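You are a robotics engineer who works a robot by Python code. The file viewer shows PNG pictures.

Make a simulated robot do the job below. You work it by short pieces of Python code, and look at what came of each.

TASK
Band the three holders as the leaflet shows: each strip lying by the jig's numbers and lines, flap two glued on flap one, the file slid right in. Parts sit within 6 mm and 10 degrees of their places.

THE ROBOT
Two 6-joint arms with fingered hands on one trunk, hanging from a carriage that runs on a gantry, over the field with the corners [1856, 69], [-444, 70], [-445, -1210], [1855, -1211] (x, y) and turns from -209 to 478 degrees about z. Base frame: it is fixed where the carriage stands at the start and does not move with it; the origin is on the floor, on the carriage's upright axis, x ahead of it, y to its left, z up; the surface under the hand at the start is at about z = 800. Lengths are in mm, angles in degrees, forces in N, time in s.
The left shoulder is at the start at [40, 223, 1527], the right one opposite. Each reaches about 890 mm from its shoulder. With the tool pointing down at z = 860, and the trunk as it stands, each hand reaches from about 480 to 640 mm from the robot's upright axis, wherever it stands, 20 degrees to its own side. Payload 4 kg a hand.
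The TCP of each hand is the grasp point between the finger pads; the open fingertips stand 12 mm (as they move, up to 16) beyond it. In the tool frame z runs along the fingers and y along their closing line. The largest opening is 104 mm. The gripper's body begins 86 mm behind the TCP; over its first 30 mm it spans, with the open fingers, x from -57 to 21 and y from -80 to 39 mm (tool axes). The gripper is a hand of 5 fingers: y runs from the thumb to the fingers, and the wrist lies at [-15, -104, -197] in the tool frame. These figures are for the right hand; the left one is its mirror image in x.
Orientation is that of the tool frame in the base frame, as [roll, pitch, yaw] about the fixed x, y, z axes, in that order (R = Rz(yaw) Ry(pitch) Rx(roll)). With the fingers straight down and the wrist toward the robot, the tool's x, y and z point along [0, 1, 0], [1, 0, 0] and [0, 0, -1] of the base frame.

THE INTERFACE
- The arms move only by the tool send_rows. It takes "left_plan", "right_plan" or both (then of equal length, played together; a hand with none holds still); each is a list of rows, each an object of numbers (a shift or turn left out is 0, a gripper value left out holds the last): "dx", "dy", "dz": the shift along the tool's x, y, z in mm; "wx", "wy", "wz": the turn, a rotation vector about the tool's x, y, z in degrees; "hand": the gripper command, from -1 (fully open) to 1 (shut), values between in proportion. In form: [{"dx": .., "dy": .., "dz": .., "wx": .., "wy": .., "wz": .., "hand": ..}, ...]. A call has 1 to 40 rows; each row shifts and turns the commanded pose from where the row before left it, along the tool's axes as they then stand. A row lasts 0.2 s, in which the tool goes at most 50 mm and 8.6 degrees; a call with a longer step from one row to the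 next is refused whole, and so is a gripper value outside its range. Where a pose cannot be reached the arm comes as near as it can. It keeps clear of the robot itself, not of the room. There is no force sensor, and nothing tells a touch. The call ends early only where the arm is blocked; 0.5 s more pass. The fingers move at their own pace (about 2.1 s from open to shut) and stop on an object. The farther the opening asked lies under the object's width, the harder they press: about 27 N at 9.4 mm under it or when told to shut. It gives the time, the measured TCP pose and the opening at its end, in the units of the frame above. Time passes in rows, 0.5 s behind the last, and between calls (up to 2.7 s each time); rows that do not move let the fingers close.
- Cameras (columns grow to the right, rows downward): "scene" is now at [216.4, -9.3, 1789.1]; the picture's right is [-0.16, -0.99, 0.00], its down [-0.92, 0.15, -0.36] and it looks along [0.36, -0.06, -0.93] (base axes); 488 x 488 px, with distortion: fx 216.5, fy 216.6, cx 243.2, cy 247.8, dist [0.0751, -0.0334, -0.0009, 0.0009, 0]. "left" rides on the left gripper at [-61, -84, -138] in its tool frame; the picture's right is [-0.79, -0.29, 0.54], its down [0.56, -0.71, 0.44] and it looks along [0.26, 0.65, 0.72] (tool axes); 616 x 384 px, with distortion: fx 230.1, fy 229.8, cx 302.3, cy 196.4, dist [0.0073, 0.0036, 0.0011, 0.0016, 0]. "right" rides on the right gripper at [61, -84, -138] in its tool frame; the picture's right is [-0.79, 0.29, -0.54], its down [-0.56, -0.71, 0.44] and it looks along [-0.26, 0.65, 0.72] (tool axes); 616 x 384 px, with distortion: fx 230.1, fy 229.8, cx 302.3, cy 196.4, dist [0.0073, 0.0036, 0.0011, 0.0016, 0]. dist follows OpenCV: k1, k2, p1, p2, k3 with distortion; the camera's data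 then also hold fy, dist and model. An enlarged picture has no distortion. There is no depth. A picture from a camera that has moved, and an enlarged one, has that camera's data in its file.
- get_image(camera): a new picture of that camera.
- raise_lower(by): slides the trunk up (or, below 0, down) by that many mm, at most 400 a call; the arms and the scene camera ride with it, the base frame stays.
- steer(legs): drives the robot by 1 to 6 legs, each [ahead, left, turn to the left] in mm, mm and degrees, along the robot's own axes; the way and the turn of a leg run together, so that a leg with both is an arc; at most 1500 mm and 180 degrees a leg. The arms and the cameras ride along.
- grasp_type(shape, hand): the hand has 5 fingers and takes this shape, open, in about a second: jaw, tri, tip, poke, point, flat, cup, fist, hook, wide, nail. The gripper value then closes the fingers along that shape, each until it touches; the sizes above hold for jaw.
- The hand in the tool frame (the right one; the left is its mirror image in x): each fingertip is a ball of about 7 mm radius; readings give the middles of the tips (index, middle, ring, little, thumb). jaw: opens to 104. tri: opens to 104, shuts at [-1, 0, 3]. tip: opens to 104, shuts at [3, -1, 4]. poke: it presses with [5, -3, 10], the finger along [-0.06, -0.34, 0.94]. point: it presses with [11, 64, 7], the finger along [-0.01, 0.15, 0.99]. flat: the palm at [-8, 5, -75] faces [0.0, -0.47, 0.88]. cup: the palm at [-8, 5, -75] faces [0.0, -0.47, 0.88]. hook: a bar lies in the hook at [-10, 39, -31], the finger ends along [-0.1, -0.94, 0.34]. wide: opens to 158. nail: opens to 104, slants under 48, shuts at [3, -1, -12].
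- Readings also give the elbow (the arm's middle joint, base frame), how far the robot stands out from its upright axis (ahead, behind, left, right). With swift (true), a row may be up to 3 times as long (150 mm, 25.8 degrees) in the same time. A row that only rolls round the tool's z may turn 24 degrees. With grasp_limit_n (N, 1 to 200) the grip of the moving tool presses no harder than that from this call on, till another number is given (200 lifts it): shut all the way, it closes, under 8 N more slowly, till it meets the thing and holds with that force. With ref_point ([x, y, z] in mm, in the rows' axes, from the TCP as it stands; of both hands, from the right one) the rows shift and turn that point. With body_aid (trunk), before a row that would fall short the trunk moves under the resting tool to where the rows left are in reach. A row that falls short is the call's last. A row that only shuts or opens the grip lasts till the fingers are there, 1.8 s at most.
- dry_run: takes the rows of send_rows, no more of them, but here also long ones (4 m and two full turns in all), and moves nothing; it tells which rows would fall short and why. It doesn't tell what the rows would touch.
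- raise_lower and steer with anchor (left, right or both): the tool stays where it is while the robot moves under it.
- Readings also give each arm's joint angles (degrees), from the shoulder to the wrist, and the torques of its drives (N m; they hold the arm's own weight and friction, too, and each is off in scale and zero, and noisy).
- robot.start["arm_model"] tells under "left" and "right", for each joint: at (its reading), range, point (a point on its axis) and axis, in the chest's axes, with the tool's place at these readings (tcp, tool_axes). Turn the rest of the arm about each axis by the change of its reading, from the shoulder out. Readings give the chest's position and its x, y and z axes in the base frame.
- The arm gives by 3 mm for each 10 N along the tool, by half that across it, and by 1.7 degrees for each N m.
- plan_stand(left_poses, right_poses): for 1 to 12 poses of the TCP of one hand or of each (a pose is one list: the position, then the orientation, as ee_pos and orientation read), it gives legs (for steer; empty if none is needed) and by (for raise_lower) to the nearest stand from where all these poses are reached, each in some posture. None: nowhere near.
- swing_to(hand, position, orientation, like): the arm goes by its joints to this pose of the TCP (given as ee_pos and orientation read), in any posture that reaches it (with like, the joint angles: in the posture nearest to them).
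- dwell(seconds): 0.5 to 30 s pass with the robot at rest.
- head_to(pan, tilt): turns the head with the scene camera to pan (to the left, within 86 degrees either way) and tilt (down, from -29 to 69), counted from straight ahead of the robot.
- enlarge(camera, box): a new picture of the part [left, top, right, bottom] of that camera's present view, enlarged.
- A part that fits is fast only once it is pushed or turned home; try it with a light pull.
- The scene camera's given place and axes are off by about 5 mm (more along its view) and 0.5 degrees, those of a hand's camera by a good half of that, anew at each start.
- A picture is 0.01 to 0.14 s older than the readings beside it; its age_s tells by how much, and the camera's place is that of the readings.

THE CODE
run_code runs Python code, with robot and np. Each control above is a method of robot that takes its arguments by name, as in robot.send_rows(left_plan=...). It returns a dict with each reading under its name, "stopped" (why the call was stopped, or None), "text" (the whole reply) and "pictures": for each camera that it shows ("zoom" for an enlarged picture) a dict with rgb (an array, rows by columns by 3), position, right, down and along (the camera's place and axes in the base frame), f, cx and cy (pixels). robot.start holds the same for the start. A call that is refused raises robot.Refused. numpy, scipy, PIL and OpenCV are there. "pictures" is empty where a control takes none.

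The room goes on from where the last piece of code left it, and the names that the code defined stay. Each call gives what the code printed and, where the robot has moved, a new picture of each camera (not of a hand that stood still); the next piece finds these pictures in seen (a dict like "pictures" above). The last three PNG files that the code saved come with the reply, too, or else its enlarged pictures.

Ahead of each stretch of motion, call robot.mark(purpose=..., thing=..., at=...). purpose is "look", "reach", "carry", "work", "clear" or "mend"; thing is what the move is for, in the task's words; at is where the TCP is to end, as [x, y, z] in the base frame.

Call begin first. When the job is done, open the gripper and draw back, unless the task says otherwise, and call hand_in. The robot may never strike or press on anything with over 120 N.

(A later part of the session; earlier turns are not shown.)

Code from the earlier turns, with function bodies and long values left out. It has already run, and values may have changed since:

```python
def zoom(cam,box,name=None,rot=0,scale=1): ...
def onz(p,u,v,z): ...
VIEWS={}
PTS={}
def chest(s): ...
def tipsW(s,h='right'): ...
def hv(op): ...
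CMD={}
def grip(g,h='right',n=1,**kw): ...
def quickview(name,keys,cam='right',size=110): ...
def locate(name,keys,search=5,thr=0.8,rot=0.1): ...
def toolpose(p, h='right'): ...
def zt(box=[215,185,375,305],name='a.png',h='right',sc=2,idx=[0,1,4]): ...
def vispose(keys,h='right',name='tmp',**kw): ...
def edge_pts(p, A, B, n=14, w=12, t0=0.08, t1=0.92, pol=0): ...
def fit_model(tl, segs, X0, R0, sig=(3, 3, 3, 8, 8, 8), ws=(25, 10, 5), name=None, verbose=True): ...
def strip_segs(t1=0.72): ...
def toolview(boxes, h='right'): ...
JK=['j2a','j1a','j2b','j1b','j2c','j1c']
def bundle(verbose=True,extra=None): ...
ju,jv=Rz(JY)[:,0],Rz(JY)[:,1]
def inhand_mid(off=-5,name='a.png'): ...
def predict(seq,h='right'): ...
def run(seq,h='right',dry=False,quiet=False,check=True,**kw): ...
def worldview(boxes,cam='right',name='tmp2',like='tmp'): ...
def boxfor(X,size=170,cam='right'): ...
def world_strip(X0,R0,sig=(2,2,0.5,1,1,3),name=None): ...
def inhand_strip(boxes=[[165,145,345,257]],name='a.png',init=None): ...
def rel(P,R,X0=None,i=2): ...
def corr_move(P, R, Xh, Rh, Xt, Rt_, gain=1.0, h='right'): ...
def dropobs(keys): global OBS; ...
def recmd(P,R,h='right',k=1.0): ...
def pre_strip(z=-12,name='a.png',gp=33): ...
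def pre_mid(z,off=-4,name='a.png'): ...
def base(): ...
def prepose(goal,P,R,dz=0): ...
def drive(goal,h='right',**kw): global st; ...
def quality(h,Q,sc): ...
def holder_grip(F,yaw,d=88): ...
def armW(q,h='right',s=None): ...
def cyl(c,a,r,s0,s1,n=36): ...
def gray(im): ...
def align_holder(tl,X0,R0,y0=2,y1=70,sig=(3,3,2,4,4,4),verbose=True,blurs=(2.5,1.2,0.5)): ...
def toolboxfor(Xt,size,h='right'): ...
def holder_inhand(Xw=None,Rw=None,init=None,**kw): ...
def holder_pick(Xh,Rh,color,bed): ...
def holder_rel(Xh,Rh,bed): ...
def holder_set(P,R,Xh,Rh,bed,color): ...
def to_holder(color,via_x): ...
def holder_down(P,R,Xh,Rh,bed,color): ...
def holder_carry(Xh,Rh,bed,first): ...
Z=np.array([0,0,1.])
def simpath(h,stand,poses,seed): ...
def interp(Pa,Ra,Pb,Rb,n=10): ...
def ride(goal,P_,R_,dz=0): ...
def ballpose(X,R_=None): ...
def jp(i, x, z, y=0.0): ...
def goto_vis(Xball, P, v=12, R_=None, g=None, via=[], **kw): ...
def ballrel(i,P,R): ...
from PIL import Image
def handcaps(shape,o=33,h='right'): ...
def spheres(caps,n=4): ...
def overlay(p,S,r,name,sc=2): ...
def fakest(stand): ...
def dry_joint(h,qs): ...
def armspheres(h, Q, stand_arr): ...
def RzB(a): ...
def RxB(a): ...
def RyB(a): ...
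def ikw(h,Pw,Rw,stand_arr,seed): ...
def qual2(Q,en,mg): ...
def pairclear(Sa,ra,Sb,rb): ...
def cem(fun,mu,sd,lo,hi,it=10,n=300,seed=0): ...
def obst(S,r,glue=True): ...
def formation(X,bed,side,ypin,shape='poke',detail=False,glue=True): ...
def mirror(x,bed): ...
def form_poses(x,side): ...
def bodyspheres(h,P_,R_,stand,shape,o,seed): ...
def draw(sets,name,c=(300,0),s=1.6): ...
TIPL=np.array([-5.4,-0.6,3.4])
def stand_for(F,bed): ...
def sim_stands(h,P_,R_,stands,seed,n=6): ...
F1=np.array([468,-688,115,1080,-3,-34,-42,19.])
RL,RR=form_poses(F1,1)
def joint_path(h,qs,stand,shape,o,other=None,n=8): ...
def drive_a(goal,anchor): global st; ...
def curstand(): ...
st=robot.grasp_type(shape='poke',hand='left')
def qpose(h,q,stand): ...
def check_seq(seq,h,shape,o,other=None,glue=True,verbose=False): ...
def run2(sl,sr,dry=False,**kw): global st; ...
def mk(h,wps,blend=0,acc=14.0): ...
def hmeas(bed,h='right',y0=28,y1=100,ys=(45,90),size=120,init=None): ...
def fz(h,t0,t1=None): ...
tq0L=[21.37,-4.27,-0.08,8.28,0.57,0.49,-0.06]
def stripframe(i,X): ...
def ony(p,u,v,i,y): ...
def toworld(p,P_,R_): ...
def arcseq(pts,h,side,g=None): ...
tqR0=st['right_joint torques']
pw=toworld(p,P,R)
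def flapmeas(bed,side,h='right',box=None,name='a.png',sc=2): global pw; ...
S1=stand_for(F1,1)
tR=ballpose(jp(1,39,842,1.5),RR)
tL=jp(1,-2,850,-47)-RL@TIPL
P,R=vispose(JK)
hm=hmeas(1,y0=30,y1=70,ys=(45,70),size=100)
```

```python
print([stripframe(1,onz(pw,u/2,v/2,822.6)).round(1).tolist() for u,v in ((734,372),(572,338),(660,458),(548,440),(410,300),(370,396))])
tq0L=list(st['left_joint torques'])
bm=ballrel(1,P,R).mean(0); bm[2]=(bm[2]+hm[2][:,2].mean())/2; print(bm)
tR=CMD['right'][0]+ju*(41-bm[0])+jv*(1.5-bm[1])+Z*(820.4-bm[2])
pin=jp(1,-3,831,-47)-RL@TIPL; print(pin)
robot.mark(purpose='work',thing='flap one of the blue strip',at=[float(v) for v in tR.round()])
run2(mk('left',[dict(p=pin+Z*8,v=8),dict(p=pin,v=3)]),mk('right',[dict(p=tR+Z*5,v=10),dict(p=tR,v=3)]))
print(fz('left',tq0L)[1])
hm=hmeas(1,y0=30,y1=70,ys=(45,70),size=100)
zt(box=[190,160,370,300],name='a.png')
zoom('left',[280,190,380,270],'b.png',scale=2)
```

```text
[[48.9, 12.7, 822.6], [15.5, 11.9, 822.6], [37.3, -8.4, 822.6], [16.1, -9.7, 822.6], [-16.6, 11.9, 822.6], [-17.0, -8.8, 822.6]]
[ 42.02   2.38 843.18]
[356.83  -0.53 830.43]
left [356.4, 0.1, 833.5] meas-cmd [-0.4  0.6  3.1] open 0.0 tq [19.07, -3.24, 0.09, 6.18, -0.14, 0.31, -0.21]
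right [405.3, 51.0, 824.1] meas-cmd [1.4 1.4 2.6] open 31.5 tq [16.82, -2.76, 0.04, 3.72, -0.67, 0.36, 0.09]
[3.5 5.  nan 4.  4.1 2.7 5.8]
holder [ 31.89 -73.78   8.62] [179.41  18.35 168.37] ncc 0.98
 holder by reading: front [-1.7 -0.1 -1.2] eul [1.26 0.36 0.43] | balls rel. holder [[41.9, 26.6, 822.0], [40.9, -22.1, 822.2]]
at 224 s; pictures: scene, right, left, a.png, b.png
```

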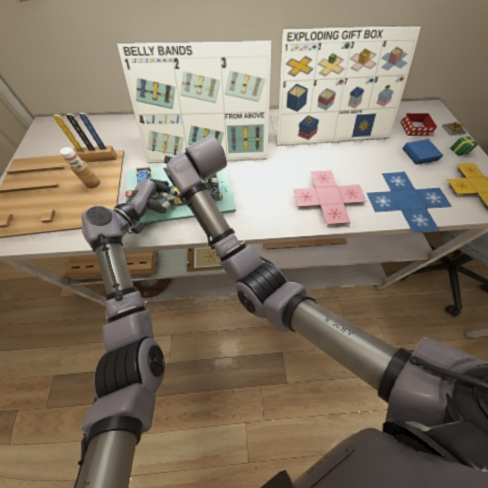

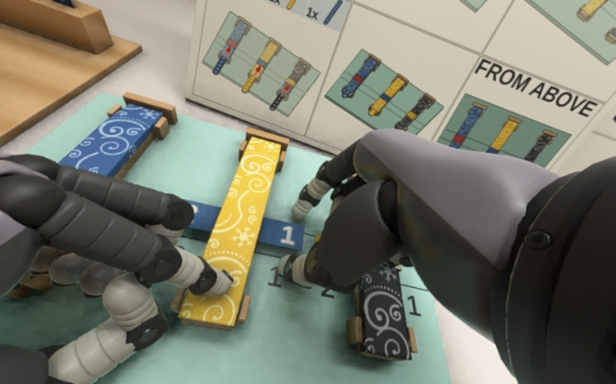

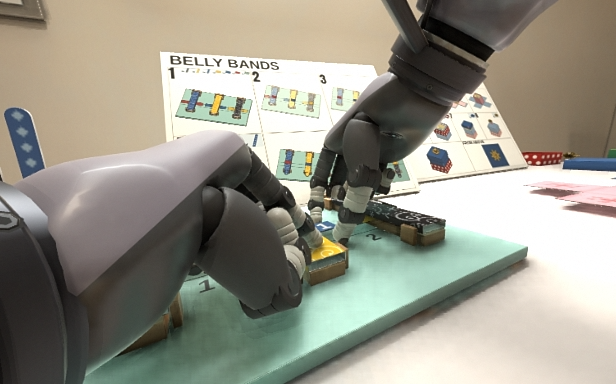

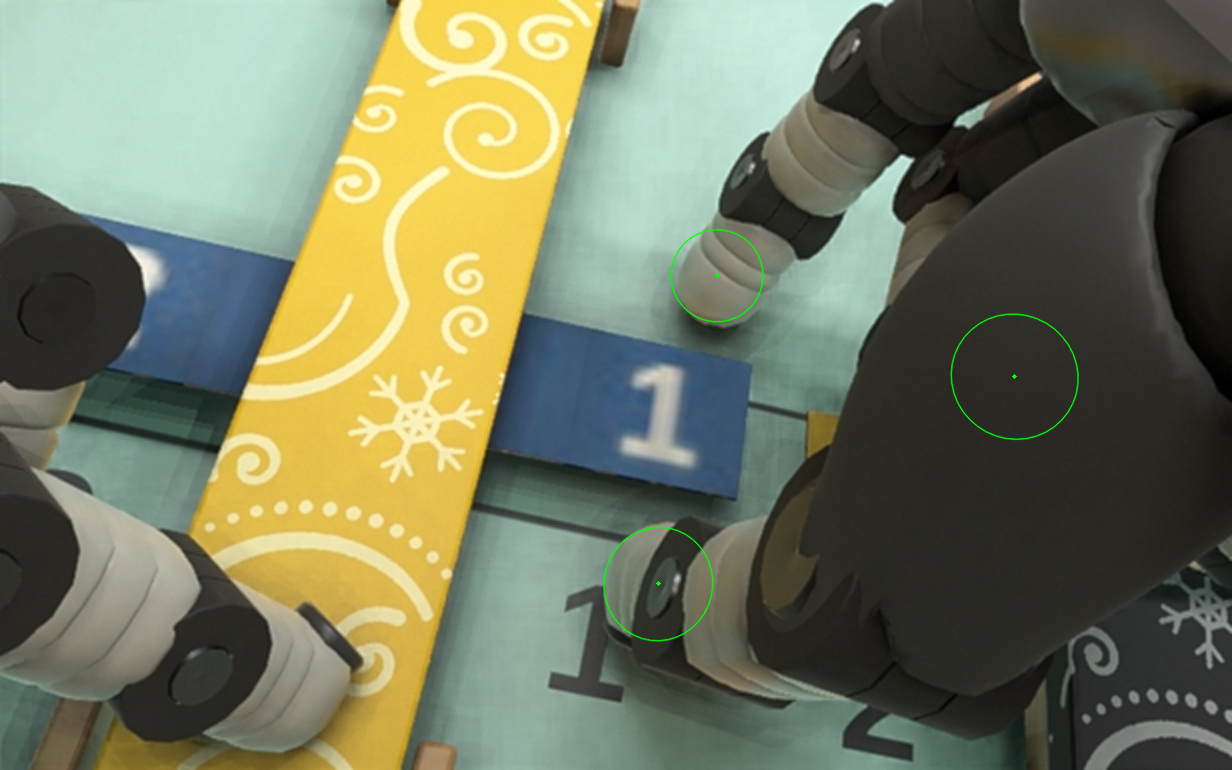

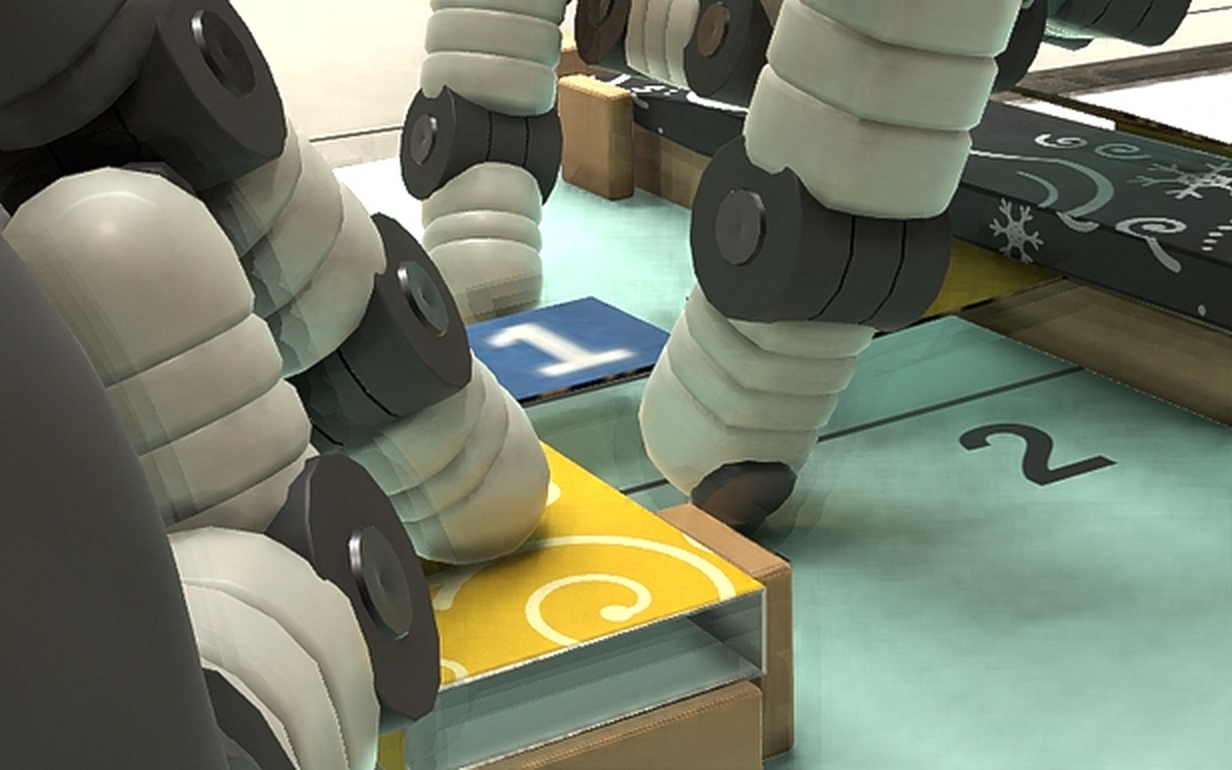

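```python
zoom('left',[335,165,435,240],'b.png',scale=2)
print(tipsW(st))
```

```text
[[398.49  75.16 822.13]
 [430.05  45.42 865.44]
 [447.51  42.04 868.8 ]
 [464.03  36.47 870.06]
 [402.1   26.62 822.29]]
at 224 s; pictures: b.png
```

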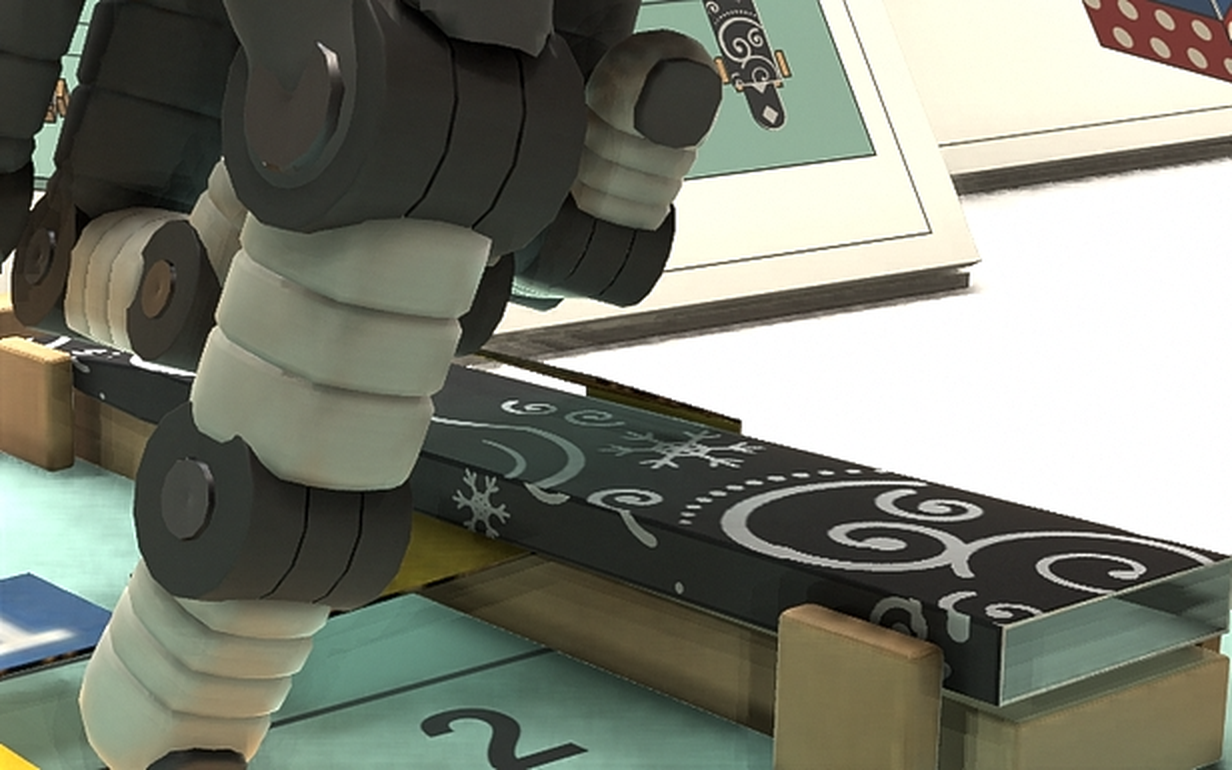

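```python
Pc,Rc=CMD['right']; Pc=Pc-Z*1.3-ju*0.8-jv*0.6
run2(mk('left',[dict(p=CMD['left'][0]-Z*0.6,v=3)]),[(Pc,Rc,hv(28)),(Pc,Rc,hv(14))],grasp_limit_n=1.5)
print(st['right_fingertips'][0],st['right_fingertips'][4]); print(tipsW(st)[[0,4]])
zoom('left',[280,190,380,270],'b.png',scale=2)
B0=np.array([41,819.0]); C0=CMD['right'][0].copy()
run2([],arcseq([(41,822.5),(40.8,826),(40,829),(38.8,832.2),(37.2,835),(35.2,837.7)],'right',1))
print(fz('left',tq0L)[1], st['right_fingertips'][0],st['right_fingertips'][4])
hm=hmeas(1,y0=30,y1=70,ys=(45,70),size=100)
zt(box=[190,160,370,300],name='a.png')
zoom('left',[280,190,380,270],'c.png',scale=2)
```

```text
left [357.1, 2.7, 835.4] meas-cmd [0.3 3.2 5.6] open 0.0 tq [16.08, -2.03, -0.12, 4.98, -0.75, -0.3, -0.29]
right [403.7, 51.2, 823.1] meas-cmd [0.5 2.3 2.9] open 29.2 tq [16.58, -2.67, 0.1, 4.4, -0.91, 0.37, 0.08]
[6.7, 19.5, 4.0] [0.7, -20.7, 3.2]
[[397.82  71.24 820.86]
 [400.17  30.65 820.95]]
left [356.4, 1.0, 836.0] meas-cmd [-0.4  1.5  6.2] open 0.0 tq [16.55, -2.59, 0.1, 4.45, -0.62, -0.44, -0.31]
right [398.4, 48.7, 839.2] meas-cmd [1.  0.3 0.3] open 15.9 tq [18.73, -3.65, 0.26, 5.96, -0.99, 0.64, 0.14]
[ 7.3  8.1  nan  8.1  7.1 11.1  9.1] [6.9, 15.0, 4.1] [-0.5, -15.5, 2.9]
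holder [ 21.25 -71.07  20.7 ] [179.13  18.56 168.34] ncc 0.98
 holder by reading: front [-2.2 -0.8 -1.1] eul [1.08 0.14 0.52] | balls rel. holder [[35.0, 17.0, 837.1], [36.6, -14.4, 836.8]]
at 232 s; pictures: scene, right, b.png, a.png, c.png
```

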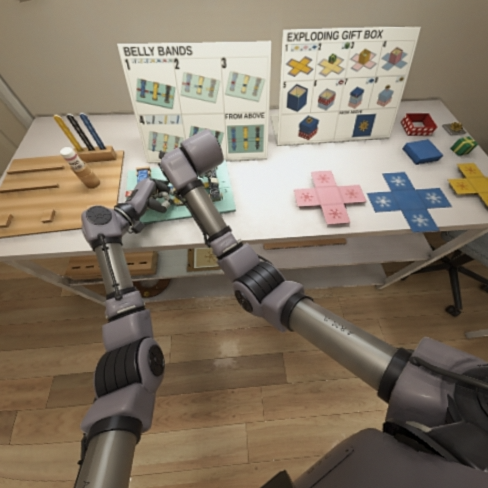

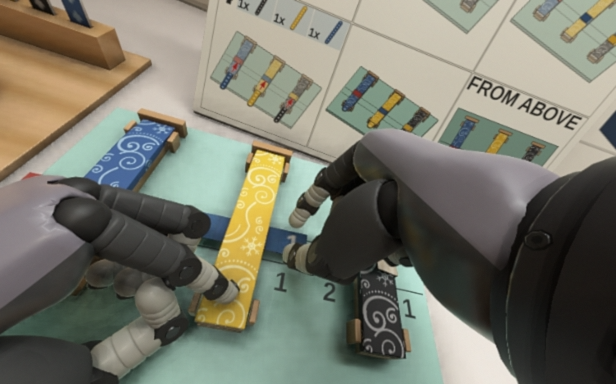

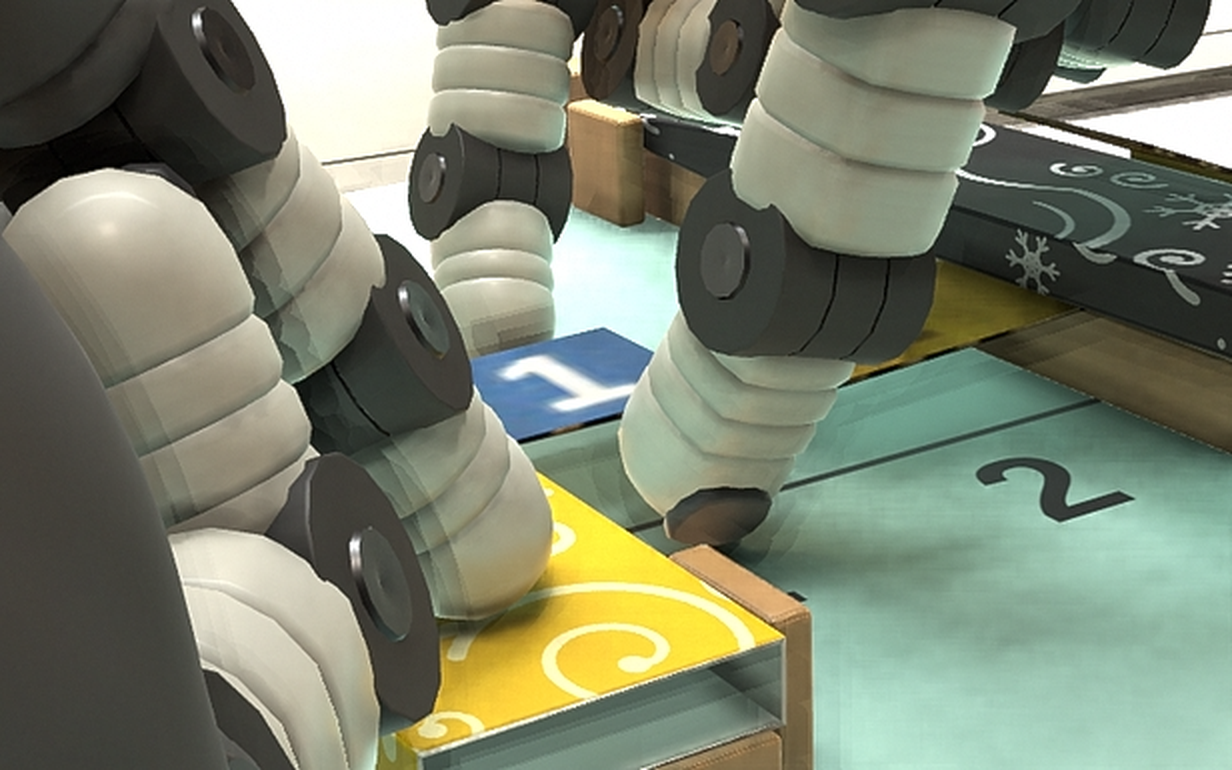

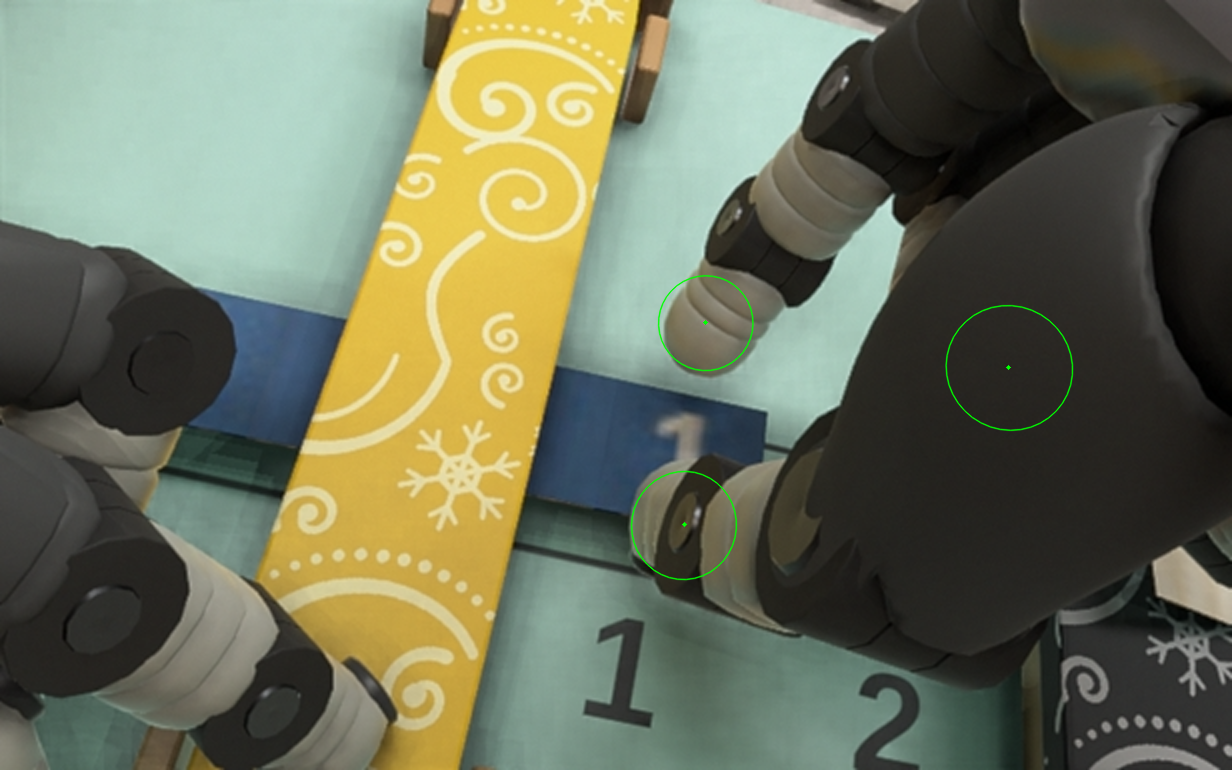

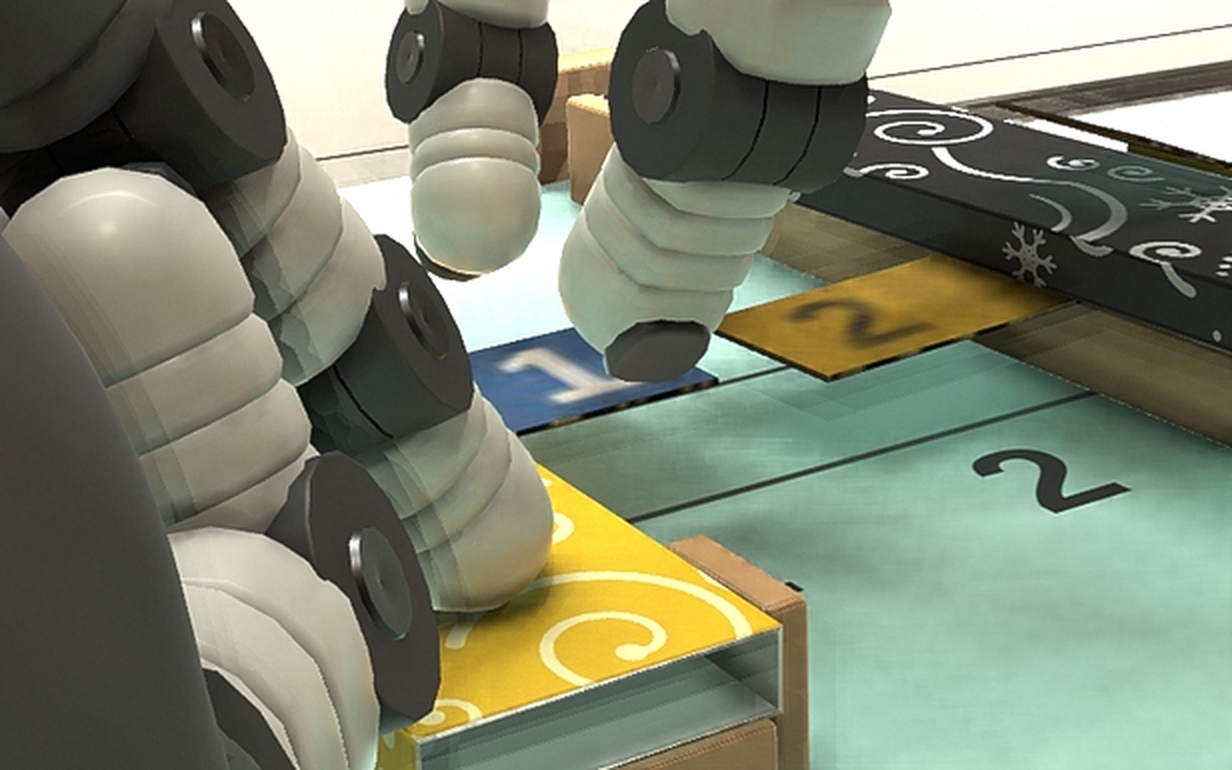

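```python
robot.mark(purpose='mend',thing='flap one of the blue strip',at=[float(v) for v in (C0+Z*2).round()])
Rc=CMD['right'][1]
seq=[(C0+ju*(x-41)+Z*(z-819),Rc,hv(27.5)) for x,z in ((38,836),(41,831),(41,826),(41,822.5),(41,820.6))]
run2([],seq)
print(tipsW(st)[[0,4]])
Pc=CMD['right'][0]
run2([],[(Pc+Z*0.5,Rc,hv(14)),(Pc+Z*1.0,Rc,hv(14))],grasp_limit_n=2.2)
print(st['right_fingertips'][0],st['right_fingertips'][4]); print(tipsW(st)[[0,4]])
zt(box=[190,160,370,300],name='a.png')
zoom('left',[280,190,380,270],'b.png',scale=2)
```

```text
left [356.5, 1.1, 836.1] meas-cmd [-0.3  1.6  6.3] open 0.0 tq [16.0, -2.96, -0.15, 4.61, -0.67, -0.36, -0.26]
right [403.4, 49.8, 823.5] meas-cmd [0.2 0.9 1.7] open 28.1 tq [17.23, -3.74, 0.25, 5.28, -0.98, 0.29, 0.06]
[[397.54  70.36 821.39]
 [401.44  28.81 821.22]]
left [357.5, 2.3, 837.2] meas-cmd [0.7 2.8 7.4] open 0.0 tq [15.51, -2.06, -0.16, 4.62, -0.88, -0.47, -0.32]
right [403.5, 49.7, 823.2] meas-cmd [0.3 0.8 0.4] open 21.5 tq [18.01, -3.23, 0.26, 5.24, -0.99, 0.54, 0.13]
[7.2, 13.7, 4.2] [0.7, -18.3, 1.0]
[[396.58  64.01 821.1 ]
 [400.9   31.55 823.05]]
at 236 s; pictures: scene, right, a.png, b.png
```

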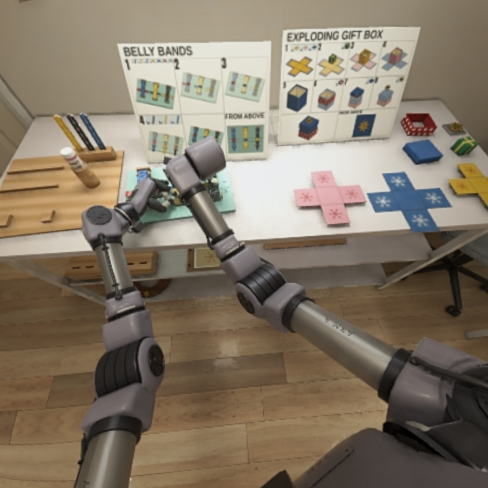

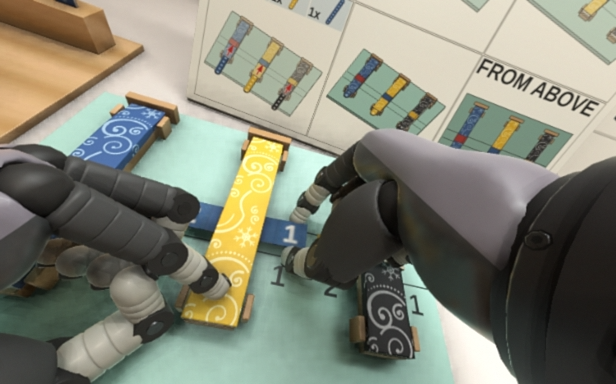

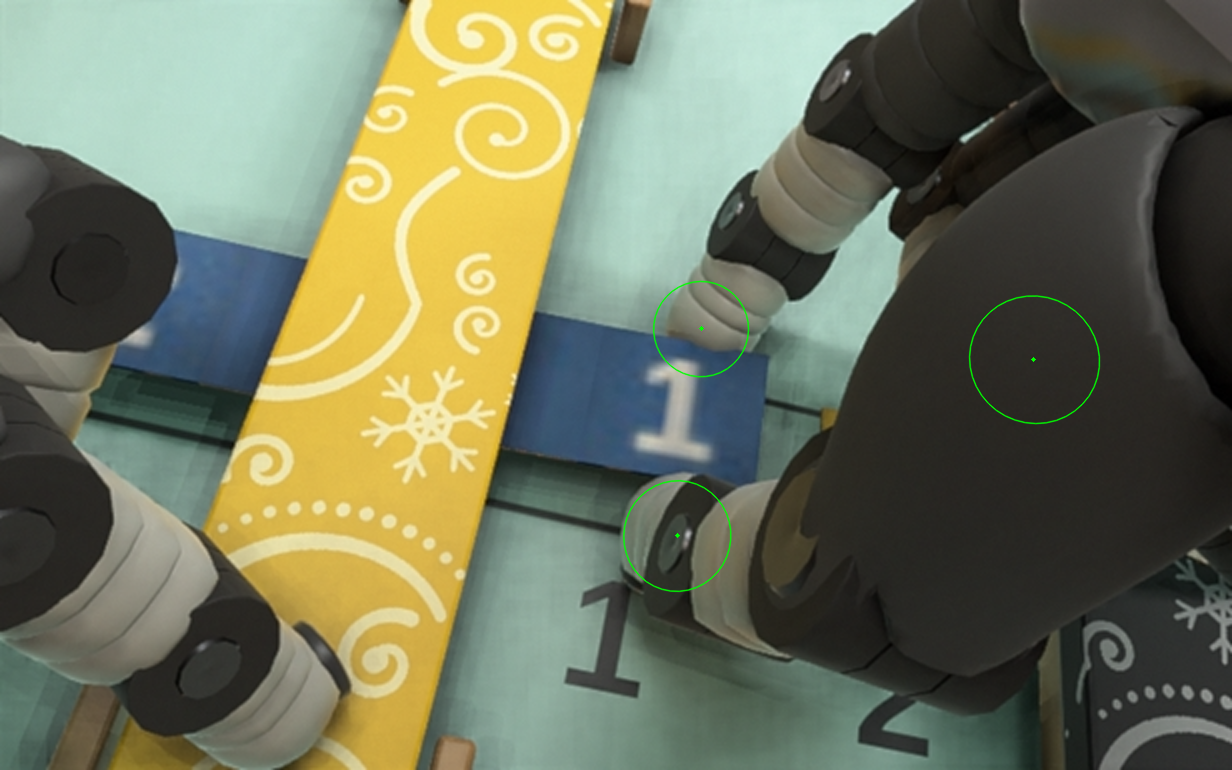

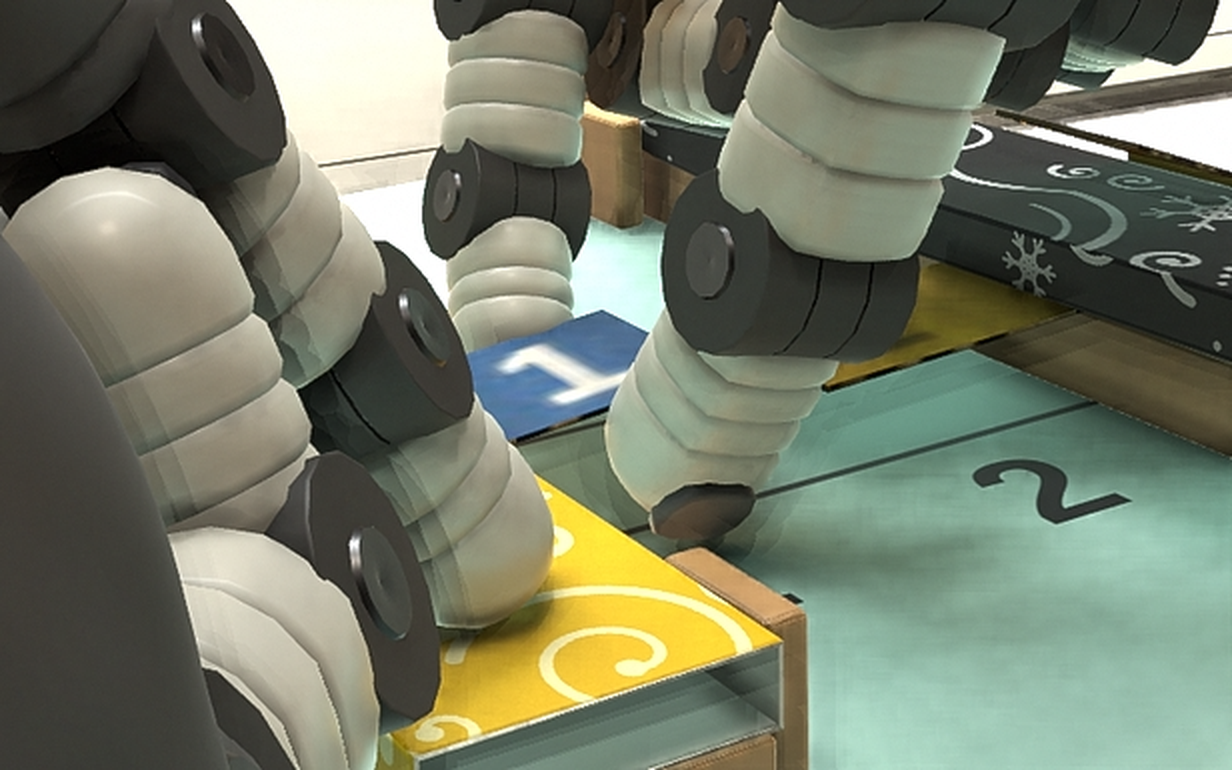

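```python
robot.mark(purpose='work',thing='flap one of the blue strip',at=[float(v) for v in (C0+ju*(16-41)+Z*22).round()])
seq=arcseq([(41,823.5),(40.8,826),(40,829),(38.8,832.2),(37.2,835),(35.2,837.7)],'right',1)
seq+=arcseq([(34,839),(32.5,840),(30,841),(26.5,841.5),(22.5,841.5),(18.5,841.5),(16,841.3)],'right',1,hv(2))
run2([],seq,grasp_limit_n=2.2)
print(fz('left',tq0L)[1], st['right_fingertips'][0],st['right_fingertips'][4])
P,R=vispose(JK); print(ballrel(1,P,R))
flapmeas(1,1,box=[240,195,330,290],name='a.png')
```

```text
left [357.4, 2.1, 837.2] meas-cmd [0.6 2.6 7.4] open 0.0 tq [15.38, -2.62, 0.05, 4.15, -0.92, -0.51, -0.34]
right [378.6, 47.4, 843.3] meas-cmd [0.3 0.8 0.8] open 0.9 tq [18.47, -4.24, 0.34, 5.94, -0.92, 0.63, 0.16]
[ 9.1  7.9  nan  8.8  8.9 11.8  9.9] [6.0, 3.1, 4.2] [-0.2, -5.8, 2.2]
vis [381.87  48.74 843.07] [-178.12  -18.85  173.99] n 3 rms 0.05 read [378.6   48.19 840.75] vis-cmd [3.55 2.18 0.61]
[[ 14.19   5.99 840.94]
 [ 18.92  -3.97 841.11]]
at 239 s; pictures: scene, right, a.png
```

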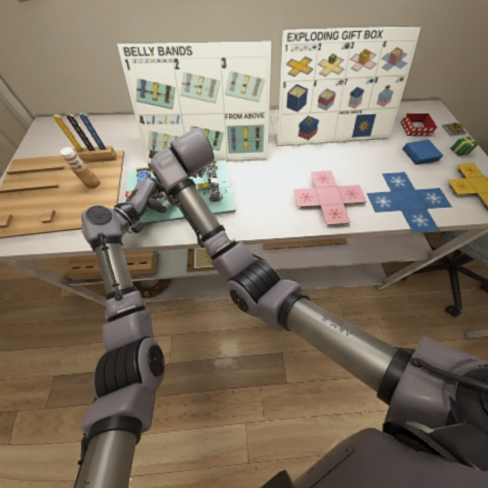

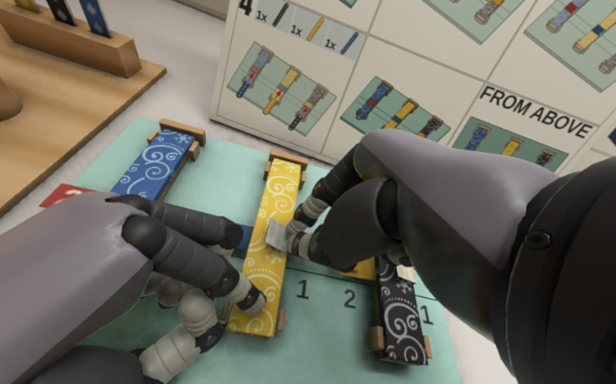

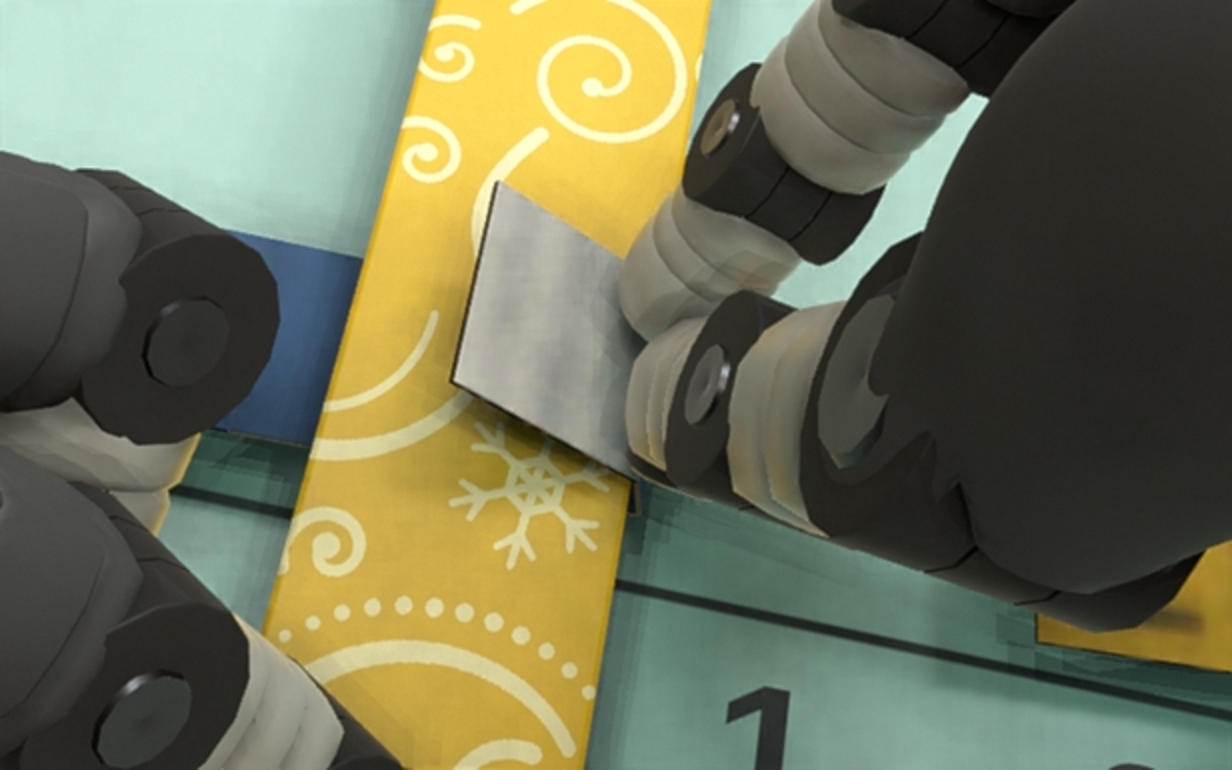

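```python
for nm,(u,v),ys in (('end near',(452,380),(-8,-9,-10)),('end far',(498,182),(13,12,11)),('B near',(632,480),(-8,-9,-10)),('A near',(638,515),(-8,-9,-10))):
    print(nm,[ony(pw,u/2,v/2,1,y).round(1).tolist() for y in ys])
tqR0=list(st['right_joint torques'])
run2([],arcseq([(15.3,838.5),(15,835),(14.7,832)]+[(14.7,831)]*8,'right',1))
print(fz('left',tq0L)[1],fz('right',tqR0)[1])
P,R=vispose(JK); print(ballrel(1,P,R))
flapmeas(1,1,box=[240,195,330,290],name='a.png')
run2([],arcseq([(15,838),(17,848),(22,857)],'right',1))
P,R=vispose(JK); print(ballrel(1,P,R))
flapmeas(1,1,box=[240,205,330,290],name='b.png')
```

```text
end near [[-4.6, -8.0, 840.5], [-4.6, -9.0, 842.7], [-4.7, -10.0, 844.9]]
end far [[-4.8, 13.0, 841.1], [-4.8, 12.0, 842.8], [-4.8, 11.0, 844.5]]
B near [[15.1, -8.0, 827.4], [14.8, -9.0, 829.7], [14.4, -10.0, 832.1]]
A near [[17.4, -8.0, 819.1], [17.1, -9.0, 821.6], [16.7, -10.0, 824.1]]
left [357.4, 2.5, 837.3] meas-cmd [0.6 3.  7.5] open 0.0 tq [15.85, -2.44, -0.15, 4.24, -0.88, -0.34, -0.32]
right [379.4, 49.9, 841.2] meas-cmd [2.4 3.5 9. ] open 0.0 tq [10.69, -3.13, 0.32, -0.16, -0.17, -0.32, -0.06]
[8.4 8.8 nan 8.6 8.7 9.9 9.3] [11.1 20.   nan 15.2 13.3  7.6  nan]
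vis [381.19  50.2  840.62] [-178.19  -19.19  174.05] n 3 rms 0.04 read [377.87  49.56 840.19] vis-cmd [4.17 3.77 8.46]
[[ 13.64   7.51 838.54]
 [ 18.47  -3.41 837.63]]
left [357.4, 2.2, 837.4] meas-cmd [0.6 2.7 7.6] open 0.0 tq [15.84, -1.86, -0.25, 4.34, -0.74, -0.56, -0.33]
right [385.5, 47.6, 859.1] meas-cmd [1.2 0.5 0.9] open 0.0 tq [19.32, -3.86, 0.12, 5.81, -1.05, 0.54, 0.13]
vis [387.53  48.71 858.75] [-178.12  -18.84  174.  ] n 3 rms 0.04 read [383.93  46.35 857.55] vis-cmd [3.24 1.59 0.59]
[[ 19.82   5.43 856.62]
 [ 24.65  -5.5  855.77]]
at 242 s; pictures: scene, right, a.png, b.png
```

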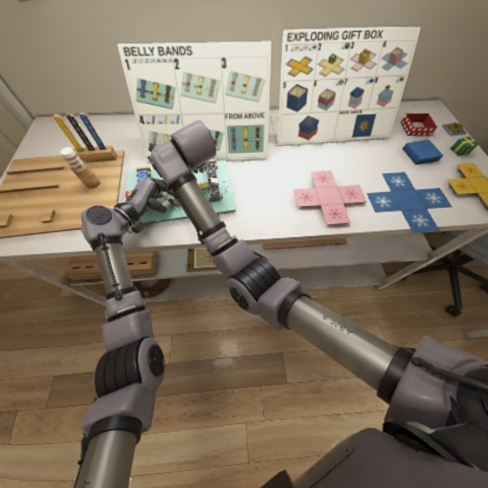

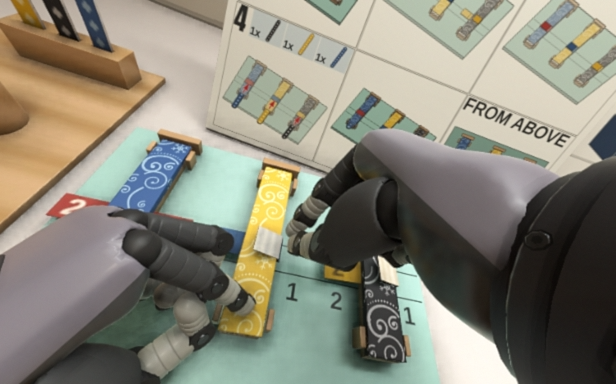

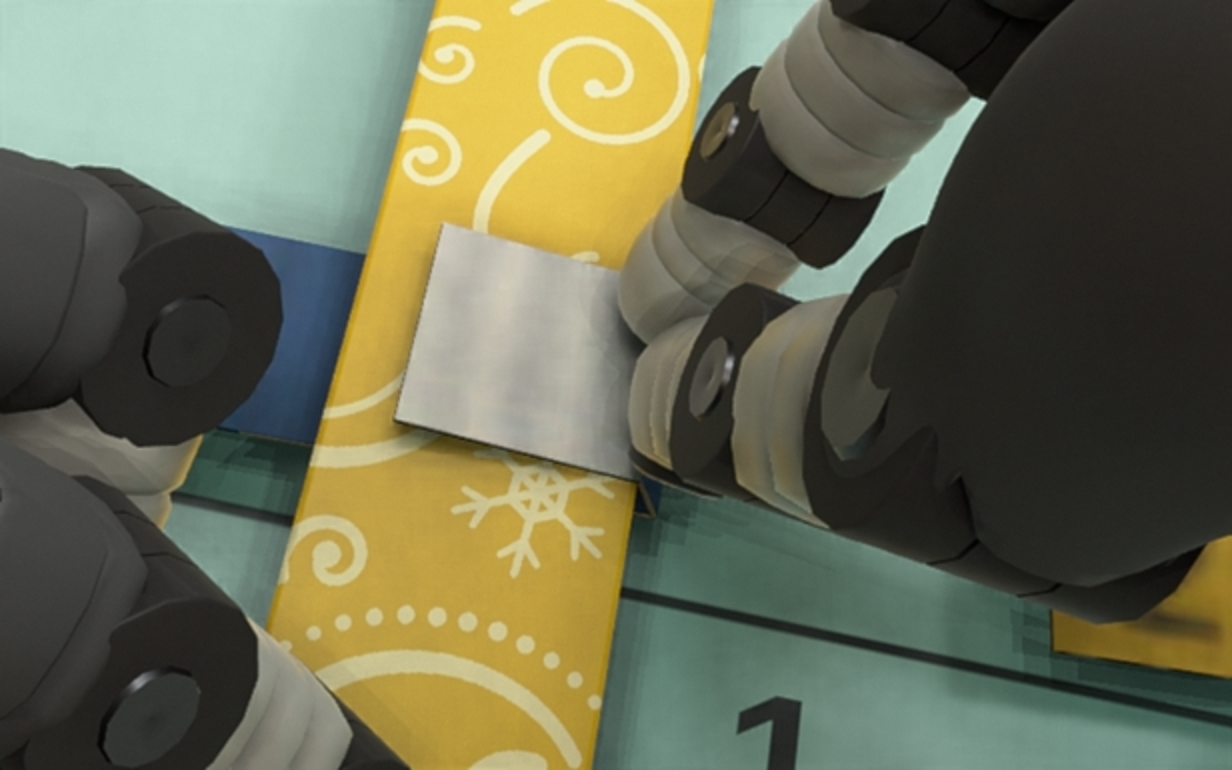

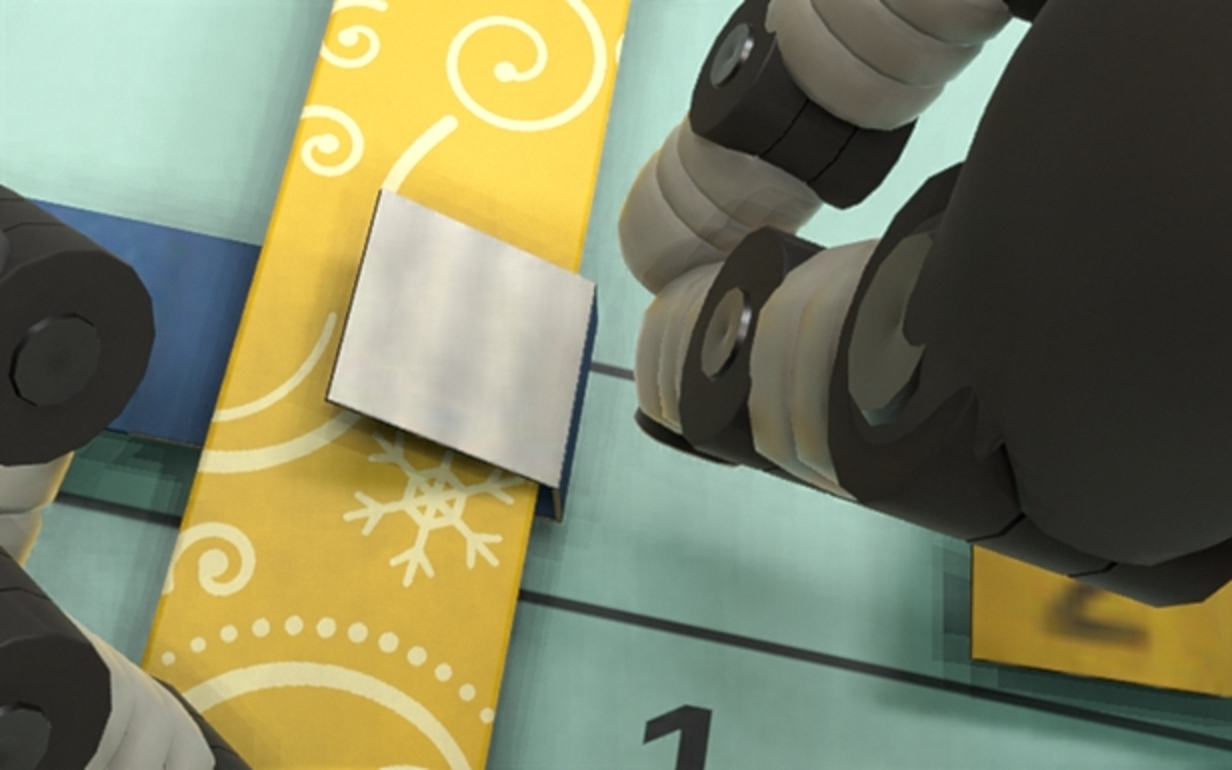

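```python
for nm,(u,v),ys in (('end near',(327,400),(-8,-9,-10)),('end far',(381,189),(13,12,11)),('B near',(556,488),(-8,-9,-10)),('B far',(595,283),(13,12,11)),('A near',(562,520),(-8,-9,-10))):
    print(nm,[ony(pw,u/2,v/2,1,y).round(1).tolist() for y in ys])
print('left wing',[stripframe(1,onz(pw,u/2,v/2,822.4)).round(1).tolist() for u,v in ((200,445),(110,430),(260,245),(45,203))])
print('holder top edges',[stripframe(1,onz(pw,u/2,v/2,830.2)).round(1).tolist() for u,v in ((203,445),(263,245),(530,530),(620,50))])
print('yellow flap 2 end',[stripframe(2,onz(pw,u/2,v/2,822.4)).round(1).tolist() for u,v in ((973,660),(973,548),(1230,694))])
zoom('scene',[110,160,170,220],'a.png',scale=2)
```

```text
end near [[-6.1, -8.0, 837.0], [-6.0, -9.0, 839.4], [-6.0, -10.0, 841.8]]
end far [[-6.4, 13.0, 837.9], [-6.3, 12.0, 839.8], [-6.3, 11.0, 841.6]]
B near [[16.2, -8.0, 828.4], [15.9, -9.0, 830.9], [15.7, -10.0, 833.5]]
B far [[16.1, 13.0, 829.2], [15.9, 12.0, 831.1], [15.7, 11.0, 833.1]]
A near [[18.1, -8.0, 820.9], [17.8, -9.0, 823.5], [17.6, -10.0, 826.2]]
left wing [[-16.5, -8.9, 822.4], [-24.7, -9.3, 822.4], [-16.6, 12.2, 822.4], [-37.6, 11.4, 822.4]]
holder top edges [[-15.7, -11.8, 830.2], [-15.8, 8.5, 830.2], [14.4, -13.1, 830.2], [13.9, 39.7, 830.2]]
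yellow flap 2 end [[-50.4, -13.5, 822.4], [-51.1, -2.5, 822.4], [-23.8, -11.4, 822.4]]
at 242 s; pictures: a.png
```

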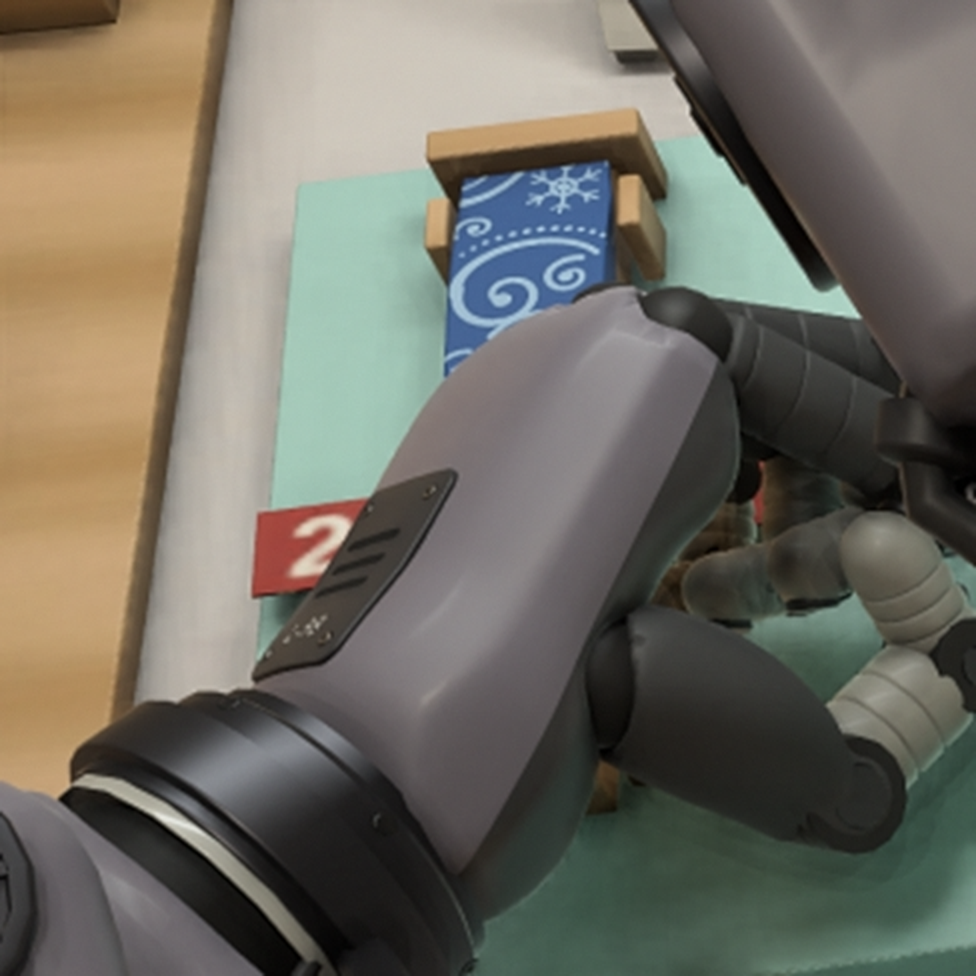

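```python
run2([],arcseq([(15,849),(12,842),(11.3,837),(11,833),(11,831)]+[(11,831)]*5,'right',1))
print(fz('left',tq0L)[1],fz('right',tqR0)[1])
P,R=vispose(JK); print(ballrel(1,P,R))
flapmeas(1,1,box=[240,195,330,290],name='a.png')
robot.mark(purpose='clear',thing='yellow holder',at=[float(v) for v in (C0+ju*(22-41)+Z*38).round()])
run2(mk('left',[dict(p=CMD['left'][0]+Z*0.01,v=12)])*2+mk('left',[dict(p=CMD['left'][0]+Z*26,v=12)]),arcseq([(12,838),(16,848),(22,857)],'right',1))
P,R=vispose(JK); print(ballrel(1,P,R))
flapmeas(1,1,box=[240,205,330,290],name='b.png')
```

```text
left [357.5, 2.6, 837.4] meas-cmd [0.7 3.1 7.6] open 0.0 tq [15.43, -2.27, -0.1, 4.07, -0.87, -0.51, -0.3]
right [376.2, 49.8, 841.9] meas-cmd [2.9 3.7 9.7] open 0.0 tq [9.84, -3.16, 0.24, -0.74, 0.14, -0.04, 0.01]
[ 9.   9.6  nan  9.   8.6 11.8  8.7] [12.3 19.1  nan 16.6 18.9  5.4  nan]
vis [378.62  50.67 841.41] [-178.14  -19.02  174.  ] n 3 rms 0.03 read [375.43  50.75 840.15] vis-cmd [5.28 4.59 9.25]
[[ 10.7    8.11 839.35]
 [ 15.57  -4.36 838.29]]
left [356.8, -0.1, 856.8] meas-cmd [-0.   0.4  1. ] open 0.0 tq [21.48, -4.2, -0.08, 7.94, 0.51, 0.54, -0.04]
right [386.4, 47.3, 856.8] meas-cmd [ 2.1  0.2 -1.4] open 0.0 tq [19.05, -2.95, 0.18, 5.72, -0.93, 0.61, 0.13]
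vis [387.98  47.95 856.69] [-178.03  -18.79  173.94] n 3 rms 0.03 read [385.47  46.69 855.85] vis-cmd [ 3.69  0.82 -1.47]
[[ 19.77   4.51 854.59]
 [ 25.26  -6.25 853.75]]
at 246 s; pictures: scene, left, a.png, b.png
```

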